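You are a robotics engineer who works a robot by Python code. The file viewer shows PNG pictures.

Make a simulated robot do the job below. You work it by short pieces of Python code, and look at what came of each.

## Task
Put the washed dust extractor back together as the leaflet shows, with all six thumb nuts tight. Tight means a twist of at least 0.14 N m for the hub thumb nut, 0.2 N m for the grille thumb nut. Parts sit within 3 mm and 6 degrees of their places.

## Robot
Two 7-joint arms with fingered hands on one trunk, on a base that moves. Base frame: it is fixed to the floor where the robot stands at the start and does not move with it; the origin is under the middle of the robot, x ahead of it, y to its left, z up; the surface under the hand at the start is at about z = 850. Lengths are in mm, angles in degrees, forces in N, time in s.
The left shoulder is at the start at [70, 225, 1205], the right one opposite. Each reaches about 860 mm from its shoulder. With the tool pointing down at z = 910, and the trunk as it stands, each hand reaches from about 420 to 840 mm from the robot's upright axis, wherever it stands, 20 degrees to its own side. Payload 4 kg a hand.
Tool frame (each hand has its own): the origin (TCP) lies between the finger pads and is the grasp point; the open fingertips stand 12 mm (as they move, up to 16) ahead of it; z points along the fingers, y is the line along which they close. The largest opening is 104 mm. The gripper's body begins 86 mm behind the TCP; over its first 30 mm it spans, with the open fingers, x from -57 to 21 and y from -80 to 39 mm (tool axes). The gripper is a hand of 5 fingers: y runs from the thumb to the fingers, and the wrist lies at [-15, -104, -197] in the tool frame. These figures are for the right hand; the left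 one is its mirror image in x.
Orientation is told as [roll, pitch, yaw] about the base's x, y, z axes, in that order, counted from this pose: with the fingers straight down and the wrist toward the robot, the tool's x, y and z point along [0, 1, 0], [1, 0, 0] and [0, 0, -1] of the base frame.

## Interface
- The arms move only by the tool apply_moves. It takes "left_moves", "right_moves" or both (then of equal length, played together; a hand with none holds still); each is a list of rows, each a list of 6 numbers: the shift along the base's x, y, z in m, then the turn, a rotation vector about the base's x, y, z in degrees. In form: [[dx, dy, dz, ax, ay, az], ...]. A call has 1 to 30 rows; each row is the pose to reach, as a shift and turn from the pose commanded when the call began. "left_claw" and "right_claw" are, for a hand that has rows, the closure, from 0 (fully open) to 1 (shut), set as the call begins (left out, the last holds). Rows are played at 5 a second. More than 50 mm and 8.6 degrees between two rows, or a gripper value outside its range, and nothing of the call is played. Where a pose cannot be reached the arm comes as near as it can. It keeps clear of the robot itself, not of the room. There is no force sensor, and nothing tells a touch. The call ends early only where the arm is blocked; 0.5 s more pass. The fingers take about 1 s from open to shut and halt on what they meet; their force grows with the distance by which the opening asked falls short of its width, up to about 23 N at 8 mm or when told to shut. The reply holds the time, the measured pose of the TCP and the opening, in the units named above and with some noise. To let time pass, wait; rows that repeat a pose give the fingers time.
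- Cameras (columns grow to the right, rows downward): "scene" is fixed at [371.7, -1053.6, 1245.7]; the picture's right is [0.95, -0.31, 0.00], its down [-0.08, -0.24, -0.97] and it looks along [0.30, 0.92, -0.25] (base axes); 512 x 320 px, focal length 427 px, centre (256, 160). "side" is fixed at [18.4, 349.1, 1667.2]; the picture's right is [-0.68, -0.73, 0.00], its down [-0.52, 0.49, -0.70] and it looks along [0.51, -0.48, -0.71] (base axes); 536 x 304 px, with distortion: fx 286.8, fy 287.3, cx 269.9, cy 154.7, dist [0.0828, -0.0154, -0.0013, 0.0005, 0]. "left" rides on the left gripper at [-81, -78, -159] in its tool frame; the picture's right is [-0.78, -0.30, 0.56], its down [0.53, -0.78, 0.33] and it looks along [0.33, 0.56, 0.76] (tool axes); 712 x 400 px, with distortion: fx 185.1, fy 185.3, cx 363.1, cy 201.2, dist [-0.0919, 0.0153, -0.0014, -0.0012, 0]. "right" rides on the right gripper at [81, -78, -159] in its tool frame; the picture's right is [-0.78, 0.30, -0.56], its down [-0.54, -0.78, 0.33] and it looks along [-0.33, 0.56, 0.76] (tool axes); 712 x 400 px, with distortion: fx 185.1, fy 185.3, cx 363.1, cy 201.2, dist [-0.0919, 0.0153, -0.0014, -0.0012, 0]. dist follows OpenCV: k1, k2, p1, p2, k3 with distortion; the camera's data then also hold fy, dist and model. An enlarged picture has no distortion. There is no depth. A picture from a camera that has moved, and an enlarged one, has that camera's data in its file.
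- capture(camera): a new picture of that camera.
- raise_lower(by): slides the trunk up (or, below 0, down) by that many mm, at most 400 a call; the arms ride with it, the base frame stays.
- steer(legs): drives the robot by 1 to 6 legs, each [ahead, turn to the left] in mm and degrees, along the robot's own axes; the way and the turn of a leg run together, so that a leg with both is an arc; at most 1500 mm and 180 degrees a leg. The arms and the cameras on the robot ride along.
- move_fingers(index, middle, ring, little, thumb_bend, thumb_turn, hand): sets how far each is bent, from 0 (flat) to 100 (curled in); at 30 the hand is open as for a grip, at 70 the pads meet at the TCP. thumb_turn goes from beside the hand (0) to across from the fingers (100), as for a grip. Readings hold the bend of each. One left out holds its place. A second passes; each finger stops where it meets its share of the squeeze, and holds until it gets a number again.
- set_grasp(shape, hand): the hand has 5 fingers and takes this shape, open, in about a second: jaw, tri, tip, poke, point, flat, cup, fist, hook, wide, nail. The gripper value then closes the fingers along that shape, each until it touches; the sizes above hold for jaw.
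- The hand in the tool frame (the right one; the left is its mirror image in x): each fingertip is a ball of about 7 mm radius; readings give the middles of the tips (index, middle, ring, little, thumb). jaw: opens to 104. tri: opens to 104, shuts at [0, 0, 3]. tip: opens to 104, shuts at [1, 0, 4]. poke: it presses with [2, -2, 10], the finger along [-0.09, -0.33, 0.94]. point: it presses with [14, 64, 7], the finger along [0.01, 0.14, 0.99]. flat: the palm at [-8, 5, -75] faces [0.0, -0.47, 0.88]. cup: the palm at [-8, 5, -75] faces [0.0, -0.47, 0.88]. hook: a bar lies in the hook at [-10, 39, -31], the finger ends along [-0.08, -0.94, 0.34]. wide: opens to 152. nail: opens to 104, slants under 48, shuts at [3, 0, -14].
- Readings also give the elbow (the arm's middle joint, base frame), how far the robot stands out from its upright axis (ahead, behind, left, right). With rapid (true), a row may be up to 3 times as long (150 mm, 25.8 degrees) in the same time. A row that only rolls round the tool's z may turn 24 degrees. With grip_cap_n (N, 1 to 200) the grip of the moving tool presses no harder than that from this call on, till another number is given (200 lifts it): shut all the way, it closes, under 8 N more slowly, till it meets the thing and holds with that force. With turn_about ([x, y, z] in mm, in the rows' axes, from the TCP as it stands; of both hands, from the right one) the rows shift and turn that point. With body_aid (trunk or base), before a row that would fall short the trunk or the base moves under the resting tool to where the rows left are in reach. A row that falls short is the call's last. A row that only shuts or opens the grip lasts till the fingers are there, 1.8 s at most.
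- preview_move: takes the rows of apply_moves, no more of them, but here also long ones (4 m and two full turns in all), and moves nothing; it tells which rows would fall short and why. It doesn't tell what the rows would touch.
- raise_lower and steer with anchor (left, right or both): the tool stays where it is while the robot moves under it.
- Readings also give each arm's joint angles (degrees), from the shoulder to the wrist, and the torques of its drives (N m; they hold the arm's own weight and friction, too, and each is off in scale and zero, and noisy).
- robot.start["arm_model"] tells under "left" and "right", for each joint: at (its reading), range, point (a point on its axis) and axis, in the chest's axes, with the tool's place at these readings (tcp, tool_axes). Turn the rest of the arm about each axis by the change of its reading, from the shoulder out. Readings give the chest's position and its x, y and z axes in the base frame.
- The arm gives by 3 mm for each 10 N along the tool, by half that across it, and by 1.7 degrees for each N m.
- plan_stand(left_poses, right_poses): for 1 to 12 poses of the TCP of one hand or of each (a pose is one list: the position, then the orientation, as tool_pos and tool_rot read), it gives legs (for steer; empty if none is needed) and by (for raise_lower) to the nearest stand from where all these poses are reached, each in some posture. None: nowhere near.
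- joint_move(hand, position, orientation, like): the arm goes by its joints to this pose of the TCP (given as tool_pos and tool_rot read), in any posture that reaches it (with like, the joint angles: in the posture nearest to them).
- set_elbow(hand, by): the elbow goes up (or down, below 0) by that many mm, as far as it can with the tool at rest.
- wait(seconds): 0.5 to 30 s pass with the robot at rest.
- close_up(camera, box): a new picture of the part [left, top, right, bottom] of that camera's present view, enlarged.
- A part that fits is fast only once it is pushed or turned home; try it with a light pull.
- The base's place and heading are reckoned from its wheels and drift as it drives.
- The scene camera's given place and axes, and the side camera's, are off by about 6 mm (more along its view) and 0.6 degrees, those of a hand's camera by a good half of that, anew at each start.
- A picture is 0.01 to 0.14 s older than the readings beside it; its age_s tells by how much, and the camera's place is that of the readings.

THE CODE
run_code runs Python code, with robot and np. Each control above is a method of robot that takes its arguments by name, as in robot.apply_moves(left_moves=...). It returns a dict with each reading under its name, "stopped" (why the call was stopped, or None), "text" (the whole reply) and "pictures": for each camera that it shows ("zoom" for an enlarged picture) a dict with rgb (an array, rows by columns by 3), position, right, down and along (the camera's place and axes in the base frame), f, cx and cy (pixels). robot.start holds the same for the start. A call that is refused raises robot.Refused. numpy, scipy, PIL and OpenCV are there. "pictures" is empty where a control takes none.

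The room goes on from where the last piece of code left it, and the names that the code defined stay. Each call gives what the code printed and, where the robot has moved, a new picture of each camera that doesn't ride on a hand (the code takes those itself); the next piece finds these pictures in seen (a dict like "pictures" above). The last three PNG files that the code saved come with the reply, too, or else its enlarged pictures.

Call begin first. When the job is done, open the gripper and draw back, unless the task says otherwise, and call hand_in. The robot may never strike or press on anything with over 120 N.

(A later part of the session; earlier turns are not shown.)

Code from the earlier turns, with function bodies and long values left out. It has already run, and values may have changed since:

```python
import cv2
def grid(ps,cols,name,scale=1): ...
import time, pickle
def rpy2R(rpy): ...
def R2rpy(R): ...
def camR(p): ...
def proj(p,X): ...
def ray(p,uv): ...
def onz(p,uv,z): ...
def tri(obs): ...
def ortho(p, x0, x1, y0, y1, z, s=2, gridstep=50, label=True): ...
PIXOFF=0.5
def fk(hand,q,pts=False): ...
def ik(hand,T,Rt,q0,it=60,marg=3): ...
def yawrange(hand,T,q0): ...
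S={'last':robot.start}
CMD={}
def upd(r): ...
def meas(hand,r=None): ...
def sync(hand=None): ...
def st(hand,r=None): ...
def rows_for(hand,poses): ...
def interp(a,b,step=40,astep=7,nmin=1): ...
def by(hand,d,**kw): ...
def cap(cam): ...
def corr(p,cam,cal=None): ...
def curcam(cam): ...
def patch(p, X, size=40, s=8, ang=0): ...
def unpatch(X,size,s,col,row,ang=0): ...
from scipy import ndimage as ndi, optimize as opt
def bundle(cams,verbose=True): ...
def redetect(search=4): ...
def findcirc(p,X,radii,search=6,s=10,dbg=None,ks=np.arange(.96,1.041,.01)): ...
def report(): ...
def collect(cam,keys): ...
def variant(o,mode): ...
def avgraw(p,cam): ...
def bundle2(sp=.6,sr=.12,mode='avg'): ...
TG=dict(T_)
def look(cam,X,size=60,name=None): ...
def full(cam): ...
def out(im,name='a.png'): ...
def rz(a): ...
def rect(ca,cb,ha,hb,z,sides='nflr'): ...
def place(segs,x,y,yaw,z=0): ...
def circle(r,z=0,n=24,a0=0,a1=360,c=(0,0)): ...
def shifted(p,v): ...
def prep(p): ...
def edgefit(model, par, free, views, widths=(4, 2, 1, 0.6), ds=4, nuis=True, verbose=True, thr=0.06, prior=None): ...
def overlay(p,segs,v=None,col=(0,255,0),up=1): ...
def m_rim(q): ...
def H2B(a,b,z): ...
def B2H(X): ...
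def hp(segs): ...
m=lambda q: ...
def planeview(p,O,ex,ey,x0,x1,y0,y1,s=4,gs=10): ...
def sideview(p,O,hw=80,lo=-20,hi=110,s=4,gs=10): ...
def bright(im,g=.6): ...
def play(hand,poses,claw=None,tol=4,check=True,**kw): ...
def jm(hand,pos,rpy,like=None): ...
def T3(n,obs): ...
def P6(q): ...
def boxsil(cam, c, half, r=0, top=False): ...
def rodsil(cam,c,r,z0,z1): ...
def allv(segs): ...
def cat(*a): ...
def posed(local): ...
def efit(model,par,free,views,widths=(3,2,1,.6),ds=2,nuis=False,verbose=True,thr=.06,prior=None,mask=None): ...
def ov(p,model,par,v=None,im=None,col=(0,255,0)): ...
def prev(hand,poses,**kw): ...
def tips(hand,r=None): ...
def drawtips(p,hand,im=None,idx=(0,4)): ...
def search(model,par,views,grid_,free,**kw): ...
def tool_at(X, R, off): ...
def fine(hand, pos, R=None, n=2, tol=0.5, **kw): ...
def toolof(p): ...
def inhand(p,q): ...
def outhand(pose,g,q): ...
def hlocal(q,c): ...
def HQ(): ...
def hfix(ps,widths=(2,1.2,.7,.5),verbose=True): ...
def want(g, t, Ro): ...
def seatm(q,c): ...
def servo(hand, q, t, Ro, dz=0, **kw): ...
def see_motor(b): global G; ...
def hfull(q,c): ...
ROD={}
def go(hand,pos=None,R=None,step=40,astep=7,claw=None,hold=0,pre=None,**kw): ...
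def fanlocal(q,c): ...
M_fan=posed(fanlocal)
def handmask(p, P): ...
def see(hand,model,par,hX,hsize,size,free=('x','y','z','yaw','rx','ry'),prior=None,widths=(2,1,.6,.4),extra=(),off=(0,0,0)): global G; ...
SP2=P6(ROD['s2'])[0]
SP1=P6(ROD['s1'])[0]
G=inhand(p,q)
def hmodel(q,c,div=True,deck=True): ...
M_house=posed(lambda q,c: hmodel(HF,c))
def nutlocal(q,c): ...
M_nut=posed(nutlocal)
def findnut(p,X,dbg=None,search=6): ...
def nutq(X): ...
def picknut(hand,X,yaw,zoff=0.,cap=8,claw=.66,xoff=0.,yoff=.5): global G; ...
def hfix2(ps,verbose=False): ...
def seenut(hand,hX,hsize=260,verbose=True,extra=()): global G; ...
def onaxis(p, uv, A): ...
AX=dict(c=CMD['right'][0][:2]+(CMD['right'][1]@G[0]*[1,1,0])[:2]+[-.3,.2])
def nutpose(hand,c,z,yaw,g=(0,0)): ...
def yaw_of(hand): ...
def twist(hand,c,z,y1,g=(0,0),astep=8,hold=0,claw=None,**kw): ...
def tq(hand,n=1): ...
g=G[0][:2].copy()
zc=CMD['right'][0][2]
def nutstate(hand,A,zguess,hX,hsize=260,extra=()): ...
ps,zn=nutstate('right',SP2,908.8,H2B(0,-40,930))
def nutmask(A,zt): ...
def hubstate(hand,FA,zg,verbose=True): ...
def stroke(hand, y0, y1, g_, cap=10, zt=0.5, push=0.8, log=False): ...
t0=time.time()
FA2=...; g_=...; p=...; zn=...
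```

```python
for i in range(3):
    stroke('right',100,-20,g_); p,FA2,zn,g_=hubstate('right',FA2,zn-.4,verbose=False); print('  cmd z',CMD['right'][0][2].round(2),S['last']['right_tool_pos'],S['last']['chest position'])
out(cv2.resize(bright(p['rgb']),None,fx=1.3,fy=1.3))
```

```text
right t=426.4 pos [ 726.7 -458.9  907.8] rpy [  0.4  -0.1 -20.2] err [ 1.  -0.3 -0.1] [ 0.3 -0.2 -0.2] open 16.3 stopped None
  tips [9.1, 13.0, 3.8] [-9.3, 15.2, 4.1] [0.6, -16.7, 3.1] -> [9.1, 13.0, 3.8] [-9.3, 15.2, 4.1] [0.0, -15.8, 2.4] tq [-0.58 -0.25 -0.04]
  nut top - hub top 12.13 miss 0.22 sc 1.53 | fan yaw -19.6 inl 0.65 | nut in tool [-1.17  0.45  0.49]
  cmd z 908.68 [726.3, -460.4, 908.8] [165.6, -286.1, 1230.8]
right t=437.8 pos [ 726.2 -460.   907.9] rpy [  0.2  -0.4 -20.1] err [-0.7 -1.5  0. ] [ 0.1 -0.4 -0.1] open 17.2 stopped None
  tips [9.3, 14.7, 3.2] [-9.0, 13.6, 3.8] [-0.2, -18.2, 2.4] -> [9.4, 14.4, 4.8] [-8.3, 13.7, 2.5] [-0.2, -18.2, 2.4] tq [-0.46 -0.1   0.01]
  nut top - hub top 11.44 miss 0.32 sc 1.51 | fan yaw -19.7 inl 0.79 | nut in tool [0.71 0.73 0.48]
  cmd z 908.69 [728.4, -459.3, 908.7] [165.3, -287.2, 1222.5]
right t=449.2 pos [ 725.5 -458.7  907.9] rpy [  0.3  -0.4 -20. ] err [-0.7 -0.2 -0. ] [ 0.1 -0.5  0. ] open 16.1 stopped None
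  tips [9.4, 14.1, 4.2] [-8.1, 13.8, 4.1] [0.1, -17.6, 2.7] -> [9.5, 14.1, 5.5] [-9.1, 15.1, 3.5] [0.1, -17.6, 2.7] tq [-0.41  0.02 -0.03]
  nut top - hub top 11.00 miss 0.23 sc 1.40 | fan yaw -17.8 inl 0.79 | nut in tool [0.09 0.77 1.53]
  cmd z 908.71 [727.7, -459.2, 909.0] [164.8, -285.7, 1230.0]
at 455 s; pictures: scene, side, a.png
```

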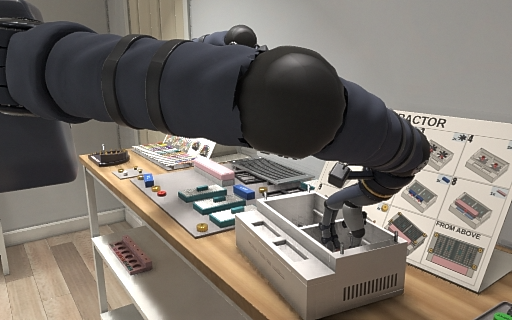

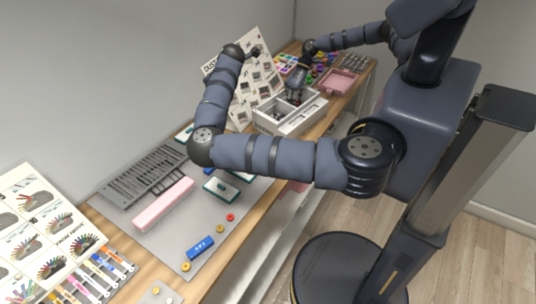

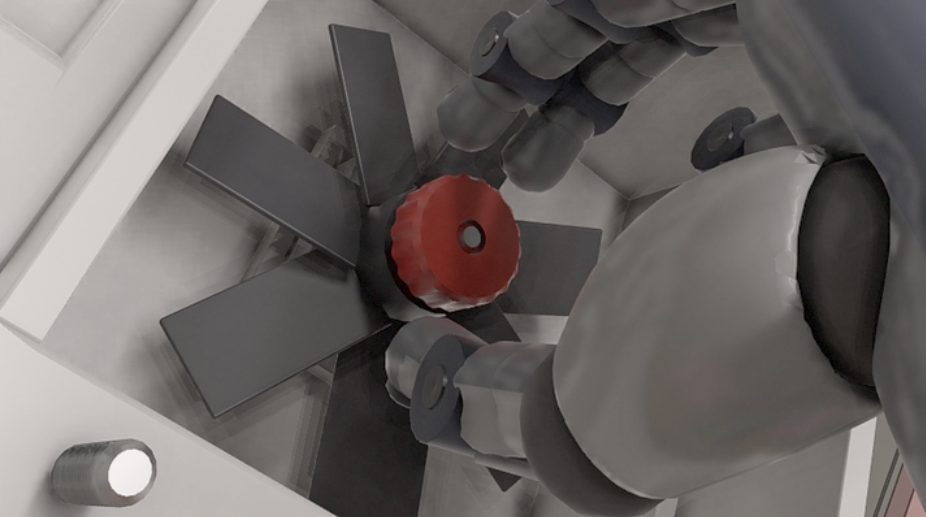

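```python
def unroll(p,A,zt,h=9,r=12.3,half=60):
    az0=np.degrees(np.arctan2(p['position'][1]-A[1],p['position'][0]-A[0])); az=az0+np.arange(-half,half,.25); zz=zt-np.arange(0,h,.1)
    Z,AZ=np.meshgrid(zz,np.radians(az),indexing='ij'); P=np.stack([A[0]+r*np.cos(AZ),A[1]+r*np.sin(AZ),Z],-1); uv=proj(p,P).astype(np.float32)-PIXOFF
    return cv2.remap(p['rgb'],uv[...,0],uv[...,1],cv2.INTER_CUBIC),az
def ribphase(p,Y,N=20,half=36):
    im,az=unroll(p,Y,Y[2],half=half); f=np.log(im[20:70].astype(float).sum(2).mean(0)+10); f-=ndi.gaussian_filter1d(f,36); w=np.hanning(len(f))
    c=(f*w*np.exp(-1j*N*np.radians(az))).sum()/w.sum(); return (-np.degrees(np.angle(c))/N)%(360/N),abs(c)
def nutlook(hand,g_):
    T,R=meas(hand); p=look(hand,T+R@g_,60); T,R=toolof(p); Y,sc,k=findnut(p,T+R@g_,search=4); return p,Y,R.T@(Y-T)
def slowstroke(hand,y0,y1,g_,cap=10,zt=.5,push=.8,seg=15,stop=None):
    R=CMD[hand][1]; c=CMD[hand][0]+R@g_; AX['c']=c[:2]; z=c[2]+zt; AX['z']=z
    P=nutpose(hand,c,z,y0,(0,.6)); go(hand,P[0],P[1]); r=go(hand,claw=1.0,hold=2,grip_cap_n=cap); gg=np.array([0,.6,zt]); ims=[]
    for y in np.arange(y0,y1-.1,-seg):
        if y!=y0: r=twist(hand,c,z-push,y,(0,.6),astep=5,hold=1,check=False)
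        p,Y,gg=nutlook(hand,gg); ph,am=ribphase(p,Y); f=r[hand+'_fingertips']; T,Rm=meas(hand); ims.append(p)
        print('yaw %.0f err %.1f | ribs rel. hand %.1f (%.2f) world %.1f | tips x %.1f %.1f %.1f y %.1f %.1f %.1f | nut'%(y,R2rpy(Rm)[2]-y,(ph-y)%18,am,ph,f[0][0],f[1][0],f[4][0],f[0][1],f[1][1],f[4][1]),gg.round(1),tq(hand).round(2)[4:])
        if stop and stop(f): break
    return ims
def unstroke(hand,y0,push=.8):
    go(hand,claw=0.68,hold=3,check=False); twist(hand,AX['c'],AX['z'],y0,(0,.6),hold=1)
ims=slowstroke('right',100,-20,g_)
grid([bright(i['rgb']) for i in ims[::2]],3,'a.png',.7)
```

```text
yaw 100 err 0.1 | ribs rel. hand 16.7 (0.02) world 8.7 | tips x 9.3 -8.6 -0.1 y 15.9 15.2 -16.7 | nut [0.4 1.8 0.5] [0.72 0.06 0.05]
yaw 85 err -0.0 | ribs rel. hand 17.3 (0.02) world 12.3 | tips x 8.9 -8.5 -0.2 y 14.8 14.9 -16.7 | nut [0.1 1.6 0.5] [ 0.61  0.44 -0.03]
yaw 70 err 0.1 | ribs rel. hand 14.3 (0.02) world 12.3 | tips x 8.9 -8.6 -0.6 y 14.8 15.2 -16.4 | nut [0.3 1.4 0.5] [ 0.45  0.29 -0.01]
yaw 55 err 0.2 | ribs rel. hand 15.5 (0.02) world 16.5 | tips x 8.9 -8.8 -1.6 y 14.8 14.8 -16.4 | nut [0.1 1.3 0.5] [0.15 0.61 0.05]
yaw 40 err -0.0 | ribs rel. hand 16.9 (0.02) world 2.9 | tips x 7.7 -9.2 -1.6 y 14.8 15.8 -16.4 | nut [-0.   1.   0.5] [-0.06  0.73 -0.03]
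yaw 25 err -0.1 | ribs rel. hand 16.7 (0.00) world 5.7 | tips x 9.3 -9.2 -1.6 y 15.2 15.8 -16.4 | nut [0.2 1.5 0.5] [-0.15  0.47 -0.03]
yaw 10 err -0.1 | ribs rel. hand 9.4 (0.01) world 1.4 | tips x 9.3 -9.2 -1.6 y 15.2 15.8 -16.4 | nut [0.3 1.6 0.5] [-0.28  0.37  0.01]
yaw -5 err -0.3 | ribs rel. hand 6.5 (0.01) world 1.5 | tips x 9.3 -9.2 -1.6 y 15.2 15.8 -16.4 | nut [0.4 1.6 0.5] [-0.55  0.11  0.1 ]
yaw -20 err -0.1 | ribs rel. hand 9.8 (0.00) world 7.8 | tips x 9.3 -9.2 -1.6 y 15.2 15.8 -16.4 | nut [0.3 1.6 0.5] [-0.44  0.09  0.09]
at 467 s; pictures: scene, side, a.png
```

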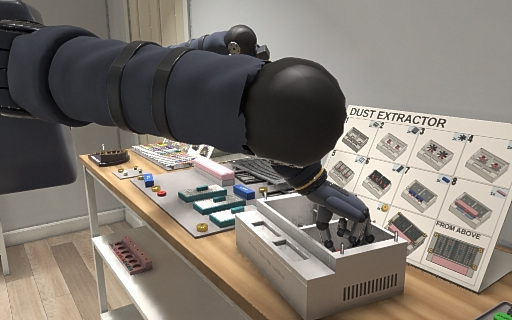

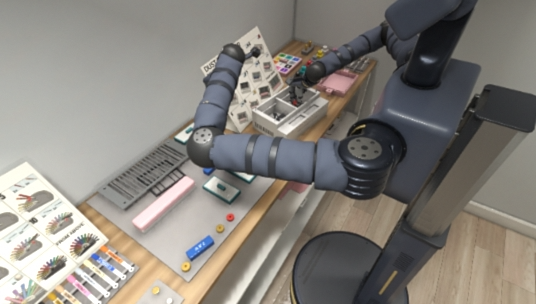

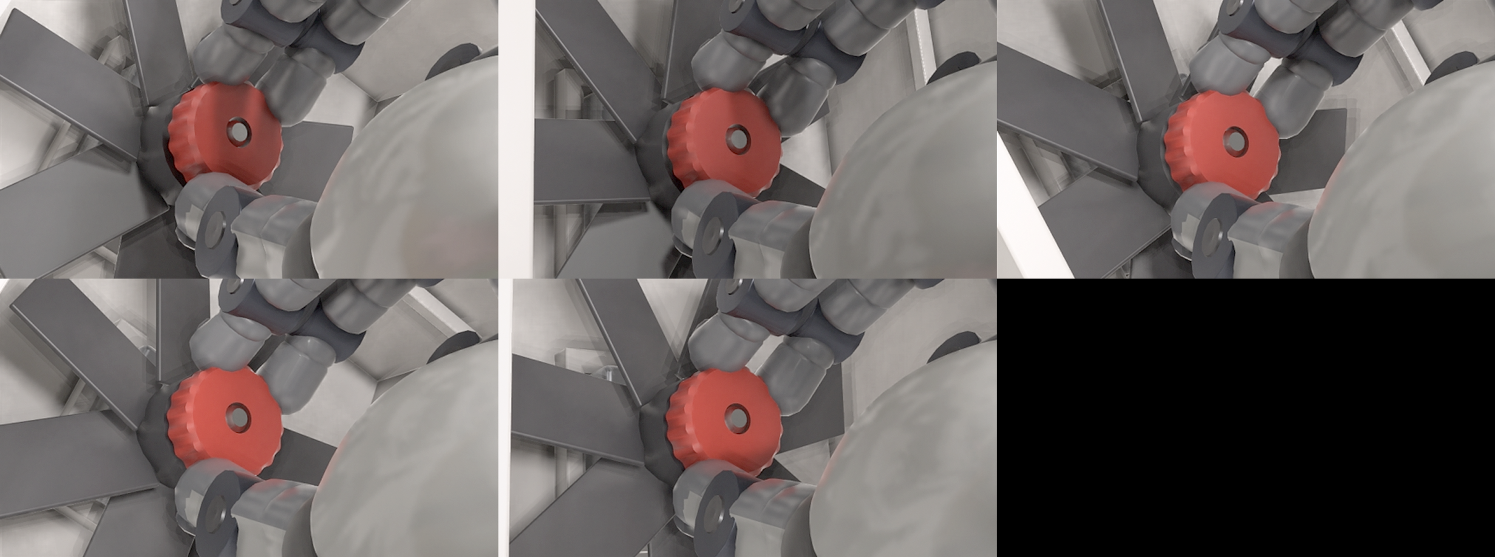

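```python
unstroke('right',100); p,FA2,zn,g_=hubstate('right',FA2,zn-.4,verbose=False)
ims=slowstroke('right',100,-20,g_)
grid([bright(i['rgb'][60:340,200:520]) for i in ims],5,'a.png',1)
```

```text
nut top - hub top 10.64 miss 0.20 sc 1.43 | fan yaw -18.4 inl 0.80 | nut in tool [0.25 0.26 0.25]
yaw 100 err 0.0 | ribs rel. hand 17.3 (0.05) world 9.3 | tips x 9.3 -7.6 0.2 y 15.0 15.9 -17.4 | nut [-0.4  1.7  0.5] [ 0.67  0.   -0.03]
yaw 85 err 0.0 | ribs rel. hand 18.0 (0.05) world 13.0 | tips x 9.3 -7.6 0.2 y 15.0 15.9 -17.4 | nut [-0.6  1.5  0.5] [ 0.43  0.41 -0.02]
yaw 70 err 0.0 | ribs rel. hand 17.6 (0.05) world 15.6 | tips x 9.3 -7.6 0.2 y 15.0 15.9 -17.4 | nut [-0.6  1.4  0.5] [ 0.3   0.48 -0.08]
yaw 55 err 0.2 | ribs rel. hand 17.8 (0.05) world 0.8 | tips x 9.3 -7.6 0.2 y 15.0 15.9 -17.4 | nut [-0.7  1.5  0.5] [ 0.03  0.72 -0.03]
yaw 40 err 0.2 | ribs rel. hand 2.4 (0.00) world 6.4 | tips x 8.9 -9.0 -1.2 y 13.9 15.4 -16.2 | nut [-1.1  1.7  0.5] [-0.15  0.56  0.04]
yaw 25 err 0.2 | ribs rel. hand 14.2 (0.01) world 3.2 | tips x 8.9 -8.3 -2.1 y 13.9 14.8 -15.5 | nut [-1.4  1.9  0.5] [-0.65  0.09  0.07]
yaw 10 err 0.3 | ribs rel. hand 17.9 (0.01) world 9.9 | tips x 9.4 -8.3 -2.1 y 14.6 14.8 -15.5 | nut [-1.6  1.8  0.5] [-0.84 -0.42  0.17]
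yaw -5 err 0.6 | ribs rel. hand 6.0 (0.01) world 1.0 | tips x 9.1 -8.3 -2.6 y 14.0 14.8 -16.2 | nut [0.  1.5 0.5] [-0.63 -0.03  0.26]
yaw -20 err -0.0 | ribs rel. hand 15.1 (0.02) world 13.1 | tips x 9.1 -8.3 0.6 y 14.0 14.8 -15.7 | nut [-1.   2.   0.5] [-0.58 -0.27  0.18]
at 483 s; pictures: scene, side, a.png
```

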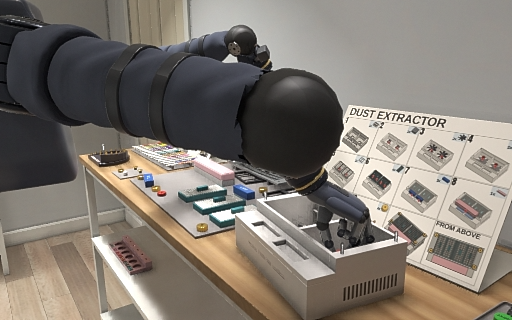

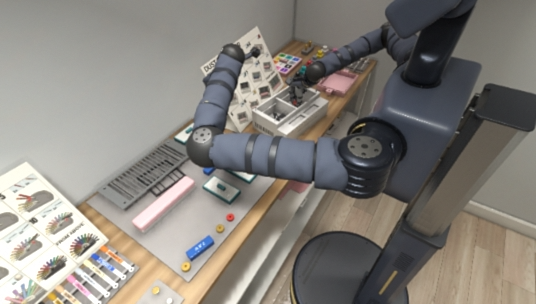

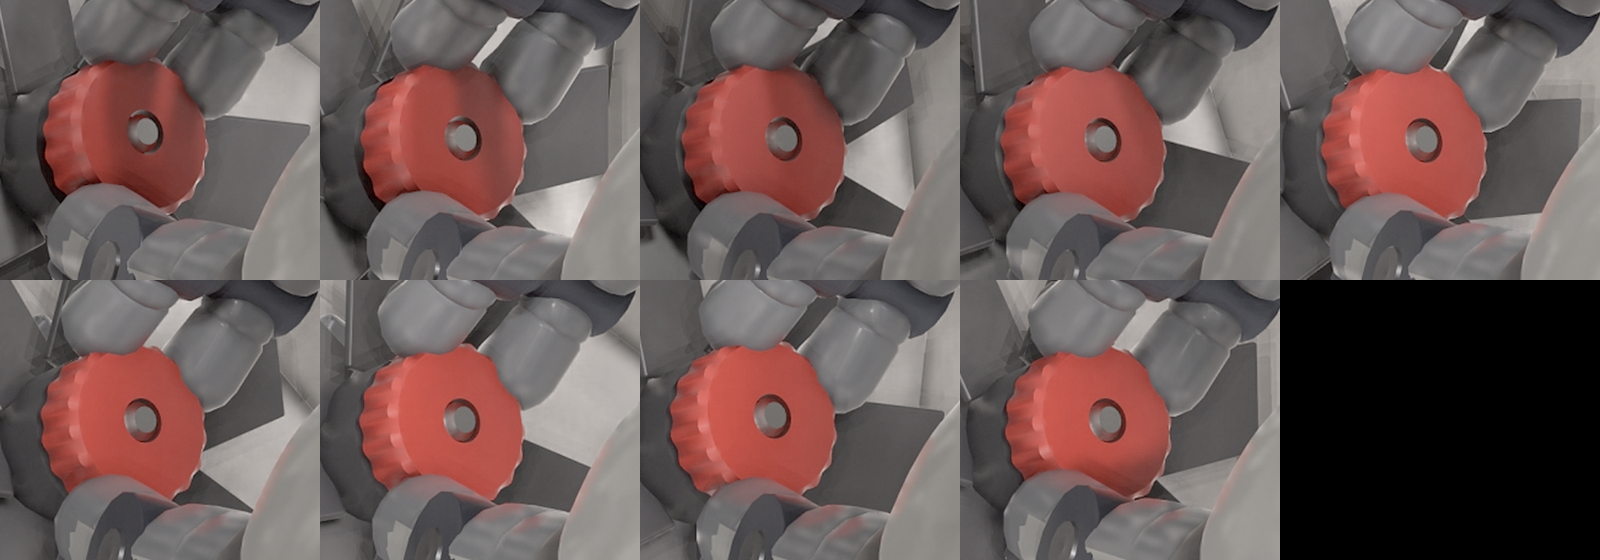

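```python
def wristM(hand,r,t):
    # moment about the wrist centre (base frame) from the last three drive torques, and the unit vector wrist->TCP
    q=r[hand+'_joint angles']; T,R,P,A=fk(hand,q,True); C=np.array(r['chest axes']).T
    M=np.linalg.solve(A[4:],np.array(t)[4:]); w=P[5]; u=(T-w)/np.linalg.norm(T-w)
    return C@M,C@u,np.linalg.cond(A[4:])
def twistz(hand,r,t):
    M,u,c=wristM(hand,r,t); return (M@u)/u[2]
def logstroke(hand,c,z,ys,n=3,pics=False):
    out_=[]; gg=np.array([0,.6,.5])
    for y in ys:
        r=twist(hand,c,z,y,(0,.6),astep=3,hold=1,check=False); t=tq(hand,n); e=R2rpy(meas(hand)[1])[2]-y; d=dict(y=y,t=t,tz=twistz(hand,r,t),e=e,f=r[hand+'_fingertips'])
        if pics:
            p,Y,gg=nutlook(hand,gg); d.update(p=p,Y=Y,ph=ribphase(p,Y))
        out_.append(d)
    return out_
unstroke('right',100); p,FA2,zn,g_=hubstate('right',FA2,zn-.2,verbose=False)
c=CMD['right'][0]+CMD['right'][1]@g_; z=c[2]+.5; AX.update(c=c[:2],z=z); P=nutpose('right',c,z,100,(0,.6)); go('right',*P)
ys=[94,88,82,76,70,64,58]
base=logstroke('right',c,z,ys); twist('right',c,z,100,(0,.6),hold=1)
print([round(d['tz'],2) for d in base])
go('right',claw=1.0,hold=3,grip_cap_n=16); print(S['last']['right_opening'])
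L=logstroke('right',c,z,ys[:5],pics=True)
for b,d in zip(base,L): print(d['y'],'twist %.2f'%(d['tz']-b['tz']),(d['t']-b['t']).round(2)[4:],'yaw err %.1f'%d['e'],'ribs world %.1f (%.2f)'%d['ph'],[d['f'][i][0] for i in (0,1,4)])
grid([bright(d['p']['rgb'][60:340,200:520]) for d in L],5,'a.png',1)
```

```text
nut top - hub top 10.71 miss -0.03 sc 1.46 | fan yaw -20.3 inl 0.78 | nut in tool [ 0.11  1.01 -0.41]
[np.float64(0.04), np.float64(0.06), np.float64(0.06), np.float64(0.08), np.float64(0.04), np.float64(0.05), np.float64(0.04)]
13.9
94 twist -0.02 [0.11 0.11 0.02] yaw err 0.2 ribs world 3.6 (0.03) [10.8, -9.4, -2.2]
88 twist -0.14 [0.07 0.16 0.11] yaw err 0.2 ribs world 14.9 (0.03) [10.3, -8.4, -1.6]
82 twist -0.08 [-0.18  0.22  0.02] yaw err -0.1 ribs world 4.7 (0.05) [8.2, -8.4, 1.9]
76 twist -0.07 [-0.26  0.23 -0.01] yaw err 0.1 ribs world 2.6 (0.04) [8.6, -7.9, -0.4]
70 twist -0.06 [-0.33  0.16 -0.03] yaw err 0.3 ribs world 0.2 (0.07) [9.2, -8.1, -1.8]
at 515 s; pictures: scene, side, a.png
```

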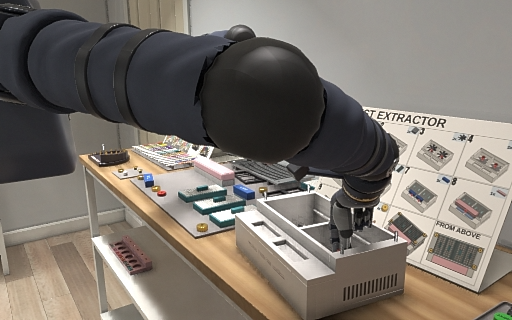

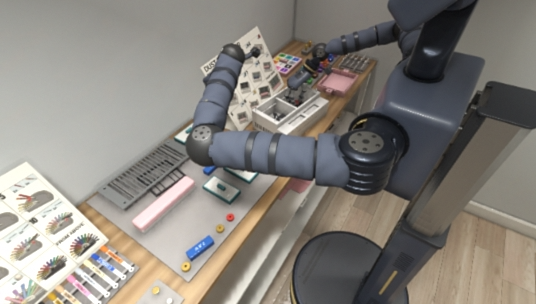

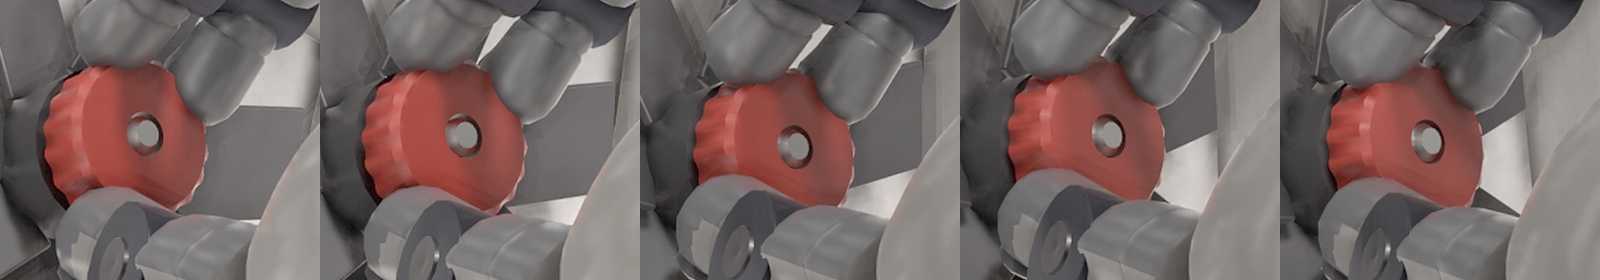

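```python
ps=hfix2([look('right',H2B(0,-40,930),260),look('right',P6(FA2)[0]+[0,0,5],110)]); p=ps[1]
q=search(M_fan,FA2,[p],[dict(yaw=a,z=b) for a in (0,-10,-20) for b in (0,3)],['x','y','z','yaw','rx','ry'],widths=(3,1.5,.6,.4),mask=nutmask(P6(FA2)[0],906)); print(B2H(P6(q)[0]),toolof(p)[0],CMD['right'][0]); st('right')
grid([ov(ps[0],M_house,HQ()),bright(ov(p,M_fan,q))],2,'a.png',1.3)
```

```text
fix right [-0.4 -0.6 -1.2  0.  -0.   0. ] 244 0.69
{'x': 729.82, 'y': -460.96, 'z': 897.07, 'yaw': -19.82, 'rx': -1.69, 'ry': 5.96} 167 0.9
[  1.95201233 -67.46977402 897.06804571] [ 726.28247509 -460.31857256  907.11098504] [ 726.07125647 -459.11832927  908.83837047]
right t=514.8 pos [ 726.9 -459.1  909.1] rpy [ 0.3 -0.2 70.3] err [0.8 0.  0.3] [0.3 0.2 0.3] open 14.0 stopped None
at 515 s; pictures: a.png
```

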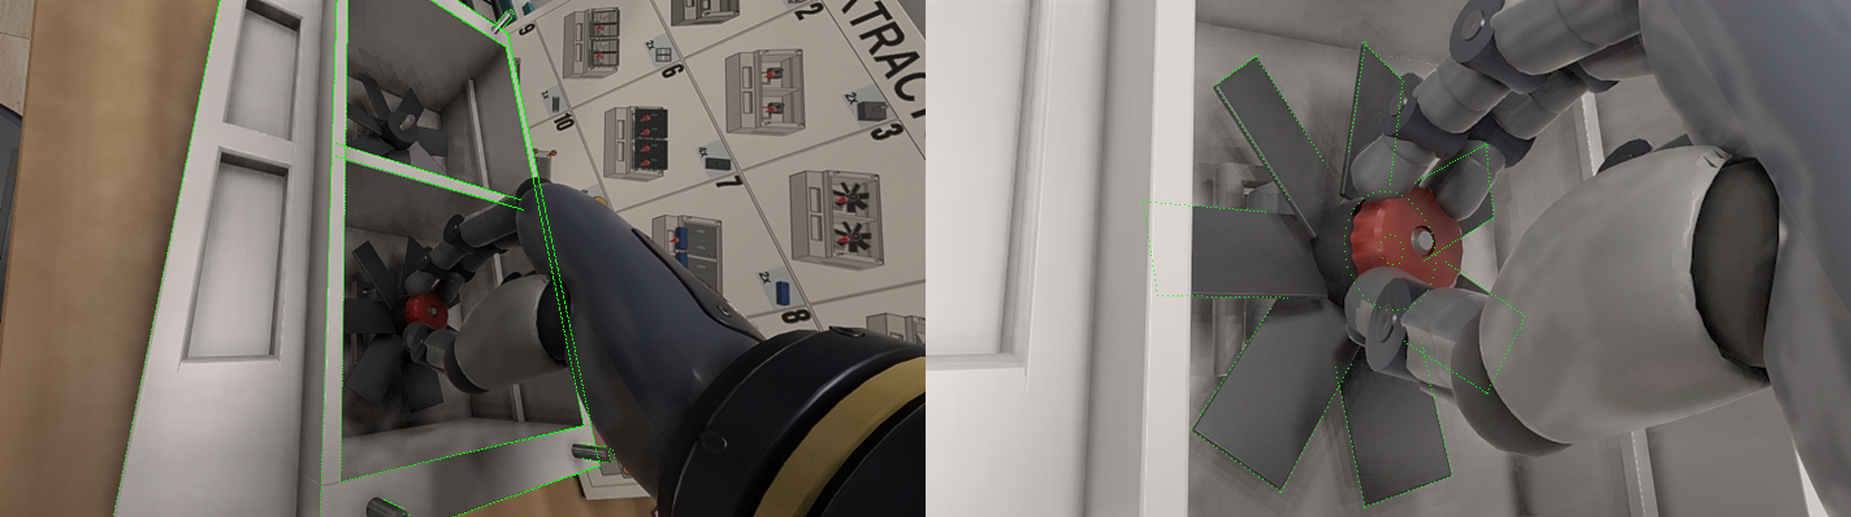

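```python
twist('right',AX['c'],AX['z']-.5,73,(0,.6),astep=2,check=False)
go('right',claw=0.66,hold=4,check=False); by('right',[0,0,15],step=8); twist('right',AX['c'],CMD['right'][0][2],100,(0,.6),hold=1)
def fanstate(hand,FA,hX):
    ps=hfix2([look(hand,hX,260),look(hand,P6(FA)[0]+[0,0,5],115)]); p=ps[1]
    q=search(M_fan,FA,[p],[dict(yaw=a,ry=b) for a in (0,-8,8) for b in (0,4)],['x','y','z','yaw','rx','ry'],widths=(3,1.5,.6,.4),mask=nutmask(P6(FA)[0],906)); print(B2H(P6(q)[0]).round(2))
    return ps,q
ps,q=fanstate('right',FA2,H2B(0,-40,930))
out(cv2.resize(bright(ov(ps[1],M_fan,q)),None,fx=1.3,fy=1.3))
```

```text
fix right [ 0.4 -0.7 -0.3 -0.  -0.  -0. ] 298 0.55
{'x': 727.13, 'y': -459.86, 'z': 894.32, 'yaw': -19.0, 'rx': 0.26, 'ry': -0.34} 198 0.81
[ -0.61 -66.11 894.32]
at 520 s; pictures: scene, side, a.png
```

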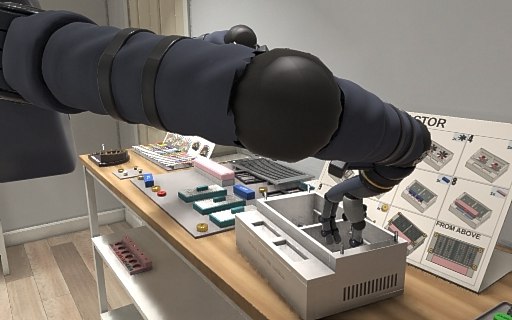

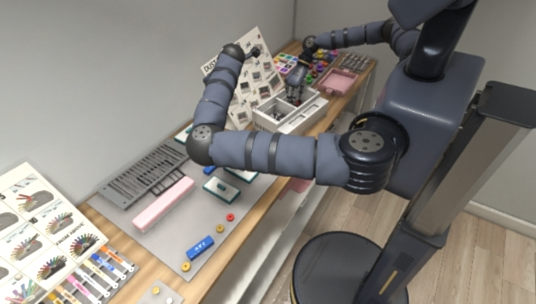

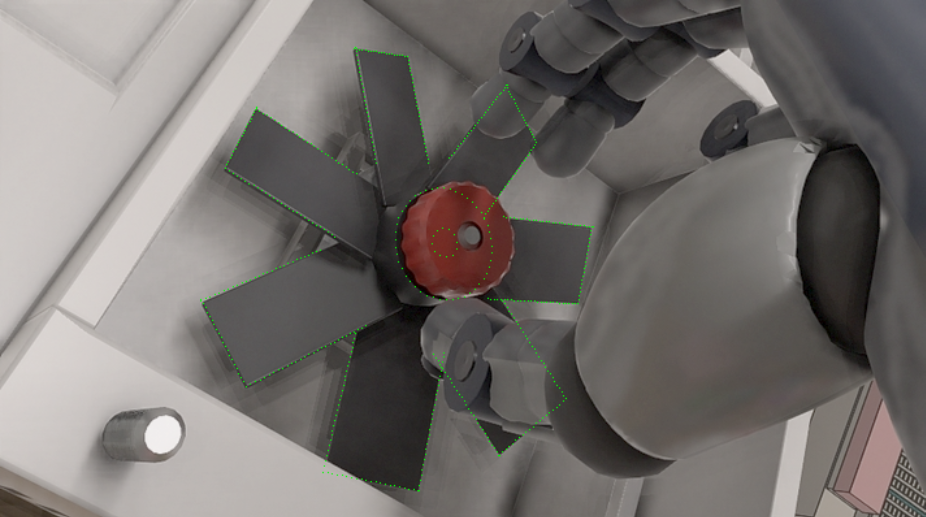

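```python
FA2.update(x=q['x'],y=q['y'],yaw=q['yaw'],z=895.0)
by('right',[0,0,-15],step=6,hold=1); p,FA2,zn,g_=hubstate('right',FA2,905.5,verbose=False)
def tighten(hand,g_,target,cap=20,push=3,zt=.8,dy=4,nmax=10,b0=None,lim=2.5):
    y0=yaw_of(hand); c=CMD[hand][0]+CMD[hand][1]@g_; z=c[2]+zt; AX.update(c=c[:2],z=z); go(hand,*nutpose(hand,c,z,y0,(0,.8)))
    if b0 is None:
        b=logstroke(hand,c,z,[y0-5,y0-15,y0-25],n=2); b0=np.mean([d['tz'] for d in b]); twist(hand,c,z,y0,(0,.8),hold=1); print('baseline',np.round([d['tz'] for d in b],2))
    go(hand,claw=1.0,hold=3,grip_cap_n=cap); by(hand,[0,0,-push],step=1.5,hold=1,check=False); st(hand)
    p,Y,g0=nutlook(hand,np.array([0,.8,zt])); ims=[p]; gg=g0; print('start',g0.round(1),'ribs %.1f (%.2f)'%ribphase(p,Y),'twist %.2f'%(twistz(hand,S['last'],tq(hand,2))-b0)); best=0
    for k in range(1,nmax+1):
        y=y0-k*dy; r=twist(hand,c,z-push,y,(0,.8),astep=2,hold=1,check=False); t=tq(hand,3); tz=twistz(hand,r,t)-b0
        p,Y,gg=nutlook(hand,gg); ims.append(p); f=r[hand+'_fingertips']; best=min(best,tz)
        print('yaw %.0f twist %.2f'%(y,tz),t.round(2)[4:],'yaw err %.1f zerr %.1f'%(R2rpy(meas(hand)[1])[2]-y,meas(hand)[0][2]-CMD[hand][0][2]),'ribs world %.1f (%.2f)'%ribphase(p,Y),'nut',gg.round(1),[f[i][0] for i in (0,1,4)])
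        if tz<-target or np.linalg.norm(gg[:2]-g0[:2])>lim: break
    grid([bright(i['rgb'][60:340,200:520]) for i in ims],5,'a.png',1)
    return best
tighten('right',g_,.25,b0=.05)
```

```text
nut top - hub top 11.15 miss -0.19 sc 1.47 | fan yaw -18.9 inl 0.67 | nut in tool [-1.21  1.05  1.77]
right t=524.5 pos [ 727.6 -458.7  905.1] rpy [ 0.  -0.2 99.8] err [ 0.1 -0.   0.7] [ 0.2  0.  -0.2] open 16.0 stopped None
start [-0.9  1.5  0.8] ribs 5.8 (0.01) twist 0.01
yaw 96 twist -0.07 [0.32 0.32 0.01] yaw err 0.0 zerr 0.6 ribs world 3.7 (0.02) nut [-1.3  1.6  0.8] [10.0, -9.3, -1.6]
yaw 92 twist -0.15 [0.29 0.31 0.09] yaw err 0.1 zerr 0.9 ribs world 2.3 (0.03) nut [-1.6  1.6  0.8] [8.1, -9.3, -2.8]
yaw 88 twist -0.25 [0.36 0.35 0.17] yaw err 0.3 zerr 1.0 ribs world 18.0 (0.04) nut [-1.8  1.7  0.8] [7.8, -9.0, -2.8]
yaw 84 twist -0.15 [-0.06  0.84 -0.01] yaw err 0.3 zerr 1.1 ribs world 1.2 (0.04) nut [-4.8  1.3  0.8] [7.7, -9.0, 5.2]
at 532 s; pictures: scene, side, a.png
```

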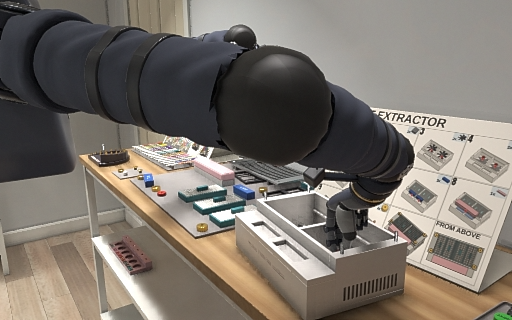

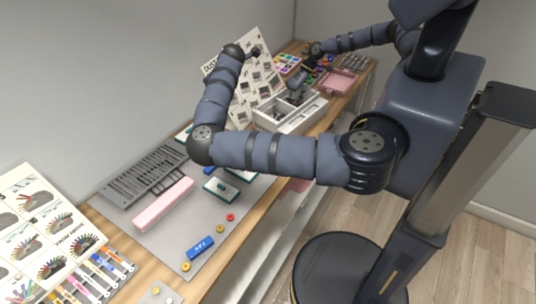

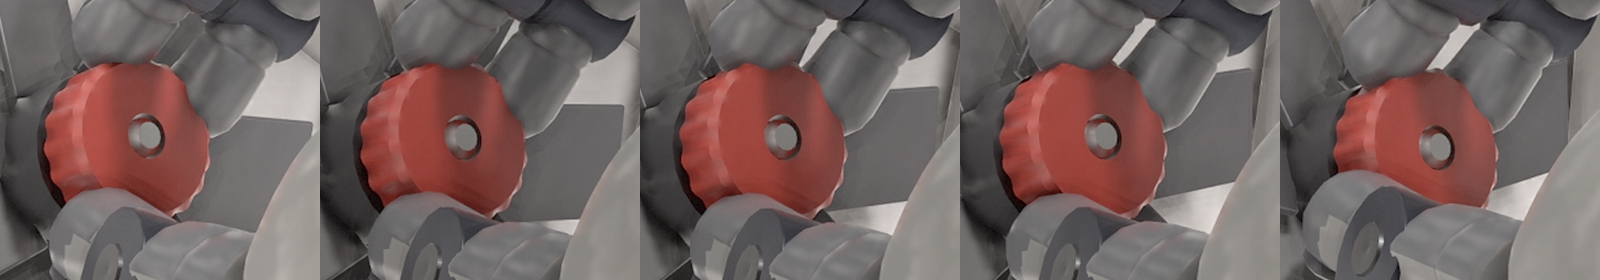

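```python
go('right',claw=0.66,hold=4,check=False); by('right',[0,0,18],step=6); twist('right',AX['c'],CMD['right'][0][2],100,(0,.6),hold=1)
ps,q=fanstate('right',FA2,H2B(0,-40,930)); FA2.update(x=q['x'],y=q['y'],yaw=q['yaw'])
out(cv2.resize(bright(ov(ps[1],M_fan,q)),None,fx=1.3,fy=1.3))
by('right',[0,0,110],step=25)
```

```text
fix right [ 0.6  0.4 -0.5 -0.1 -0.1 -0. ] 305 0.47
{'x': 727.63, 'y': -460.23, 'z': 894.69, 'yaw': -15.02, 'rx': -0.06, 'ry': -0.1} 208 0.83
[ -0.15 -66.53 894.69]
at 537 s; pictures: scene, side, a.png
```

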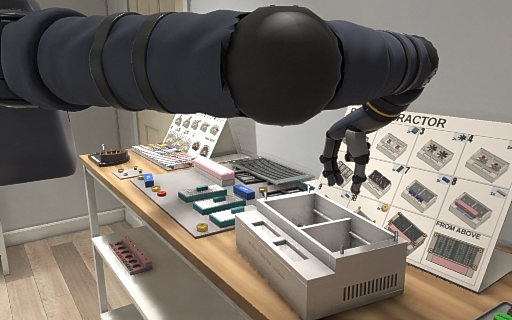

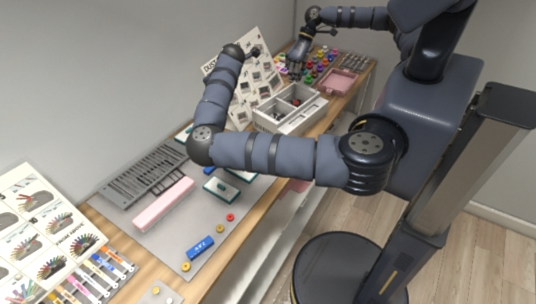

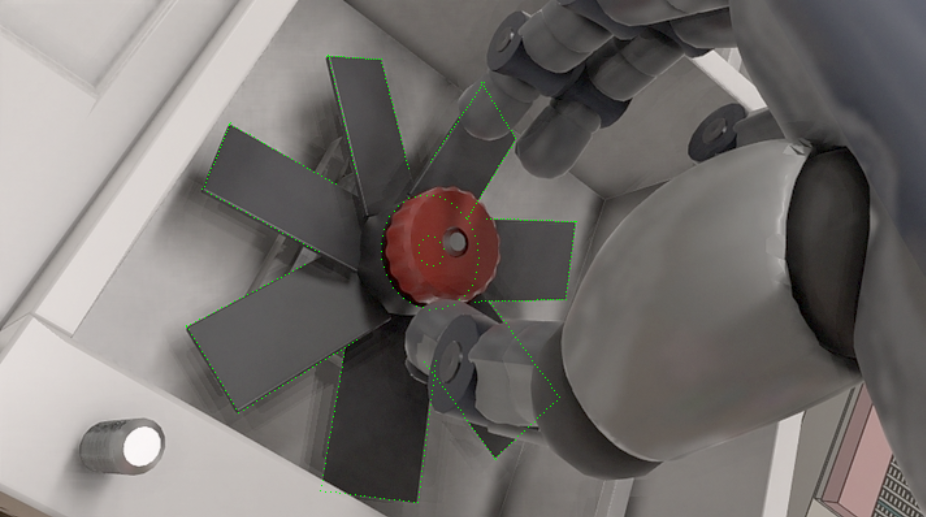

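```python
go('left',[620,150,1100],[0,0,0]); go('left',[560,400,1110],[0,0,10])
def trunk(dz):
    z0=S['last']['chest position'][2]; a={h:meas(h)[0] for h in CMD}
    r=upd(robot.raise_lower(by=float(dz)))
    for h in CMD: print(h,meas(h)[0]-a[h]); CMD[h]=(CMD[h][0]+[0,0,dz],CMD[h][1]); st(h)
    print(z0,r['chest position'])
by('right',[0,0,30]); trunk(-40)
go('right',[620,-200,1020],[0,0,90]); go('right',[500,60,980],[0,0,100])
p,NUT=picknut('right',TG['r1'],100,zoff=0.3)
out(bright(ov(p,M_nut,NUT)))
```

```text
left [  0.3  -1.3 -39.8]
left t=543.8 pos [ 560.   399.2 1071.4] rpy [ 0.  -0.3 10. ] err [ 0.  -0.8  1.4] [ 0.1 -0.3  0. ] open 0.1 stopped None
right [ -0.5   1.  -40.7]
right t=543.8 pos [ 726.9 -457.6 1021.3] rpy [  0.3   0.1 100. ] err [-0.6  0.9 -1.1] [-0.2  0.3 -0. ] open 34.8 stopped None
1239.8 [165.5, -286.8, 1203.1]
right t=550.2 pos [473.8 102.4 890. ] rpy [  0.   -0.1 100.1] err [-1.  -0.4 -1.1] [0.1 0.  0.1] open 34.8 stopped None
nut [473.9 103.  869.1] 1.77 0.99
right t=552.3 pos [474.  101.9 871. ] rpy [ -0.1  -0.5 100. ] err [-0.7 -0.8 -0.3] [ 0.5 -0.  -0. ] open 35.2 stopped None
before closing [-0.06 -0.35  1.32] 1.56
right t=554.3 pos [474.7 102.3 871. ] rpy [ -0.1  -0.1 100. ] err [ 0.  -0.4 -0.3] [ 0.1 -0.1 -0. ] open 16.4 stopped None
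[[8.7, 14.5, 4.5], [-9.2, 15.9, 4.5], [-25.3, -7.0, -64.1], [-36.2, -7.0, -68.6], [0.2, -16.5, 3.1]]
closed [-0.43  1.67  0.78] 1.46 0.98
right t=555.3 pos [474.2 101.7 892.3] rpy [ -0.1  -0.1 100. ] err [-0.5 -1.  -3. ] [ 0.1 -0.1 -0. ] open 16.5 stopped None
[[8.7, 14.5, 4.5], [-9.2, 15.9, 4.5], [-24.6, -5.5, -65.2], [-36.7, -6.5, -69.1], [0.2, -16.5, 3.1]]
{'x': 473.93, 'y': 103.4, 'rx': -1.42, 'ry': -0.03} n 29 med 0.014 inl 0.9
lifted [-0.55  1.72  0.78] 1.41 0.99
at 555 s; pictures: scene, side, b.png, a.png
```

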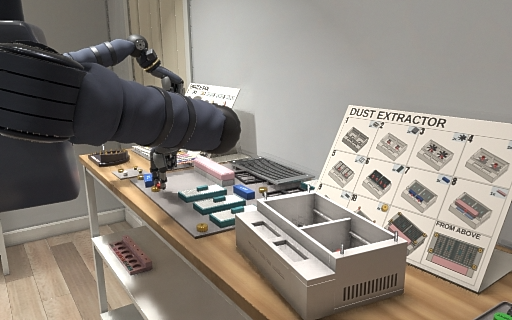

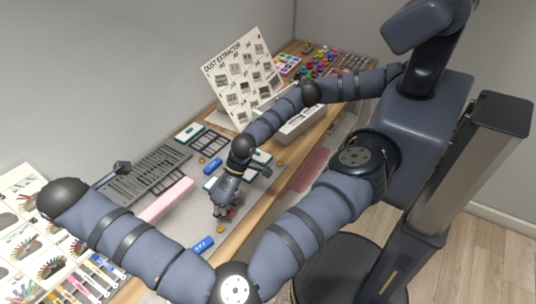

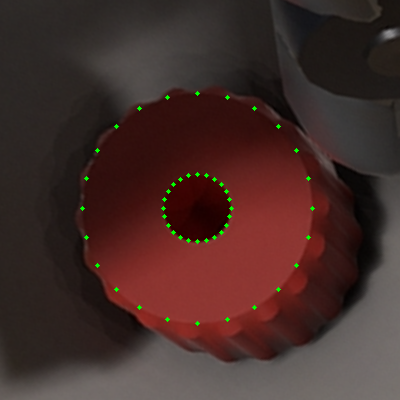

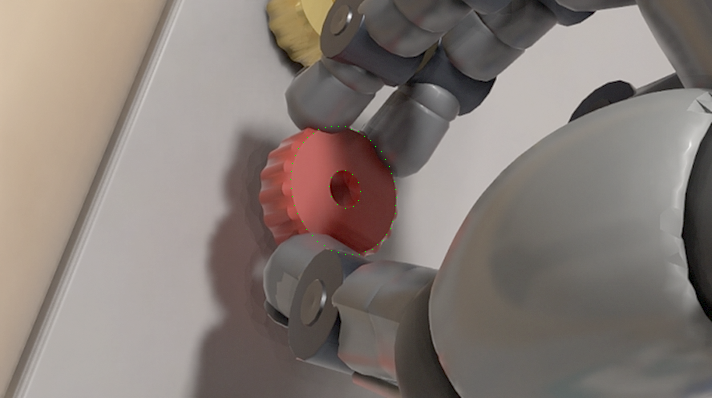

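```python
by('right',[0,0,110],step=30)
R=rpy2R([0,0,100]); T=tool_at([SP1[0],SP1[1],1000],R,G[0]); go('right',T,R)
prev('right',[(T-[0,0,95],R),(T-[0,0,95],rpy2R([0,0,-20]))])
go('right',T-[0,0,57],R,step=15,hold=2); st('right')
ps,Y=seenut('right',H2B(0,40,930))
M_tip=posed(lambda q,c: cat(rodsil(c,[0,0],2.95,-8,-2),allv(circle(2.0,0,12))))
qr=efit(M_tip,ROD['s1'],['x','y'],[ps[1]],widths=(2,1,.6,.4)); print(B2H(P6(qr)[0]),B2H(SP1)); im1=bright(ov(ps[1],M_nut,nutq(Y),im=ov(ps[1],M_tip,qr)))
SP1n=P6(qr)[0]; assert np.linalg.norm(SP1n-SP1)<2
d=SP1n-Y; by('right',[d[0],d[1],917.4-Y[2]],step=8,hold=2); st('right')
ps,Y=seenut('right',H2B(0,40,930)); print((SP1n-Y).round(2))
grid([im1,bright(ov(ps[1],M_nut,nutq(Y)))],2,'a.png',1.2)
```

```text
right every row is in reach
right fingertips at the last pose, as now bent (base frame): [[732.0, -327.0, 900.0], [726.0, -344.0, 900.0], [702.0, -353.0, 969.0], [696.0, -363.0, 974.0], [699.0, -326.0, 901.0]]
right t=561.3 pos [ 716.  -330.9  942.1] rpy [ -0.1  -0.1 100. ] err [ 1.3 -0.6 -1.7] [ 0.1 -0.1 -0. ] open 16.5 stopped None
fix right [-0.8 -0.6 -0.3 -0.   0.  -0. ] 231 0.55
nut [  1.37  64.7  940.25] hand [-1.23  1.93  0.78] sc 1.47 k 0.98 tilt -0.4 2.9 open 16.5
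{'x': 715.15, 'y': -328.27} n 18 med 0.049 inl 0.89
[  0.57736846  66.02050369 905.03460434] [  0.37970187  65.83899944 905.03460434]
right t=562.5 pos [ 714.1 -329.1  920. ] rpy [ -0.1  -0.1 100. ] err [ 0.3 -0.1 -0.9] [ 0.1 -0.1 -0. ] open 16.5 stopped None
fix right [-0.4 -0.8 -0.7 -0.   0.  -0.1] 204 0.59
nut [  0.67  66.37 917.55] hand [-1.23  1.93  0.78] sc 1.47 k 0.98 tilt 0.1 3.0 open 16.5
[ -0.06  -0.36 -12.52]
at 563 s; pictures: scene, side, a.png
```

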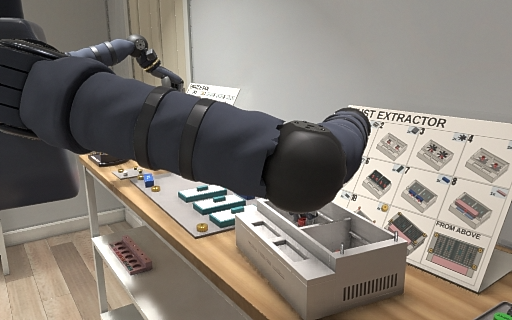

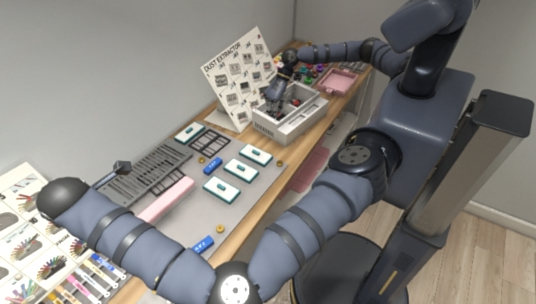

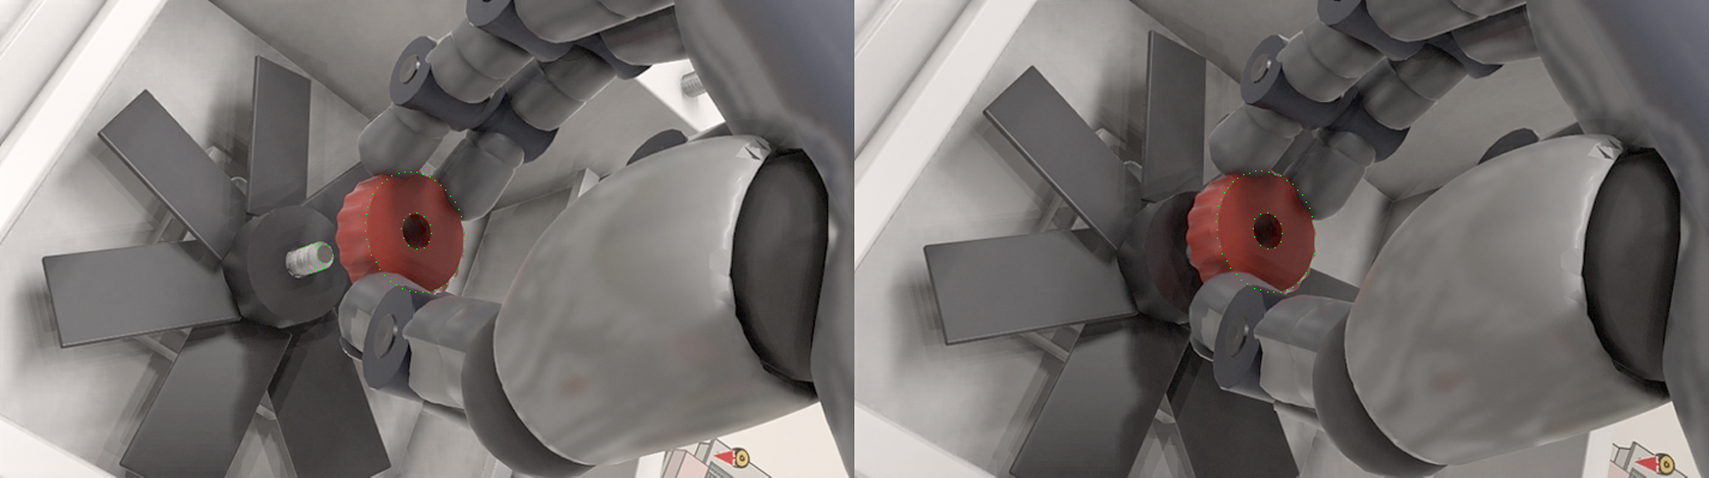

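```python
by('right',[.2,-.3,0],hold=1); ct0=CMD['right'][0][2]-S['Ttrue'][2]
for dz in (-3,-2.5,-2,-1.3,-1.3):
    by('right',[0,0,dz],step=1.5,hold=2,check=False)
    ps,Y=seenut('right',H2B(0,40,930)); ct=CMD['right'][0]-S['Ttrue']; print('   on axis z, miss',np.round(onaxis(ps[1],proj(ps[1],Y),SP1n),2),'held up by %.1f'%(ct0-ct[2]))
    if ct0-ct[2]>1.2: break
out(cv2.resize(bright(ps[1]['rgb']),None,fx=1.3,fy=1.3))
```

```text
fix right [ 0.  -0.1 -0.8 -0.1  0.  -0. ] 210 0.61
nut [  0.78  65.81 914.17] hand [-1.29  1.91  0.78] sc 1.45 k 0.98 tilt 0.1 3.0 open 16.5
   on axis z, miss [914.15  -0.29] held up by -0.4
fix right [-0.1 -0.6 -0.9  0.   0.  -0.1] 207 0.55
nut [  0.54  65.78 912.03] hand [-1.28  1.88  0.78] sc 1.43 k 0.98 tilt -0.2 2.8 open 16.5
   on axis z, miss [911.76  -0.14] held up by -0.0
fix right [ 0.  -0.1 -0.7 -0.1  0.  -0. ] 203 0.63
nut [  0.3   66.39 909.5 ] hand [-1.12  1.88  0.78] sc 1.44 k 0.98 tilt 1.1 2.1 open 16.5
   on axis z, miss [909.61   0.46] held up by -0.6
fix right [ 0.1 -0.4 -0.8 -0.  -0.  -0.1] 204 0.58
nut [  0.17  66.19 909.2 ] hand [-1.16  1.98  0.78] sc 1.41 k 0.98 tilt 2.2 1.6 open 16.6
   on axis z, miss [908.99   0.42] held up by 0.4
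fix right [ 0.5 -0.4 -0.6 -0.1  0.  -0. ] 203 0.64
nut [  0.17  67.02 908.33] hand [-1.22  2.29  0.78] sc 1.43 k 0.99 tilt 1.2 0.6 open 17.1
   on axis z, miss [908.93   0.98] held up by 0.9
at 567 s; pictures: scene, side, a.png
```

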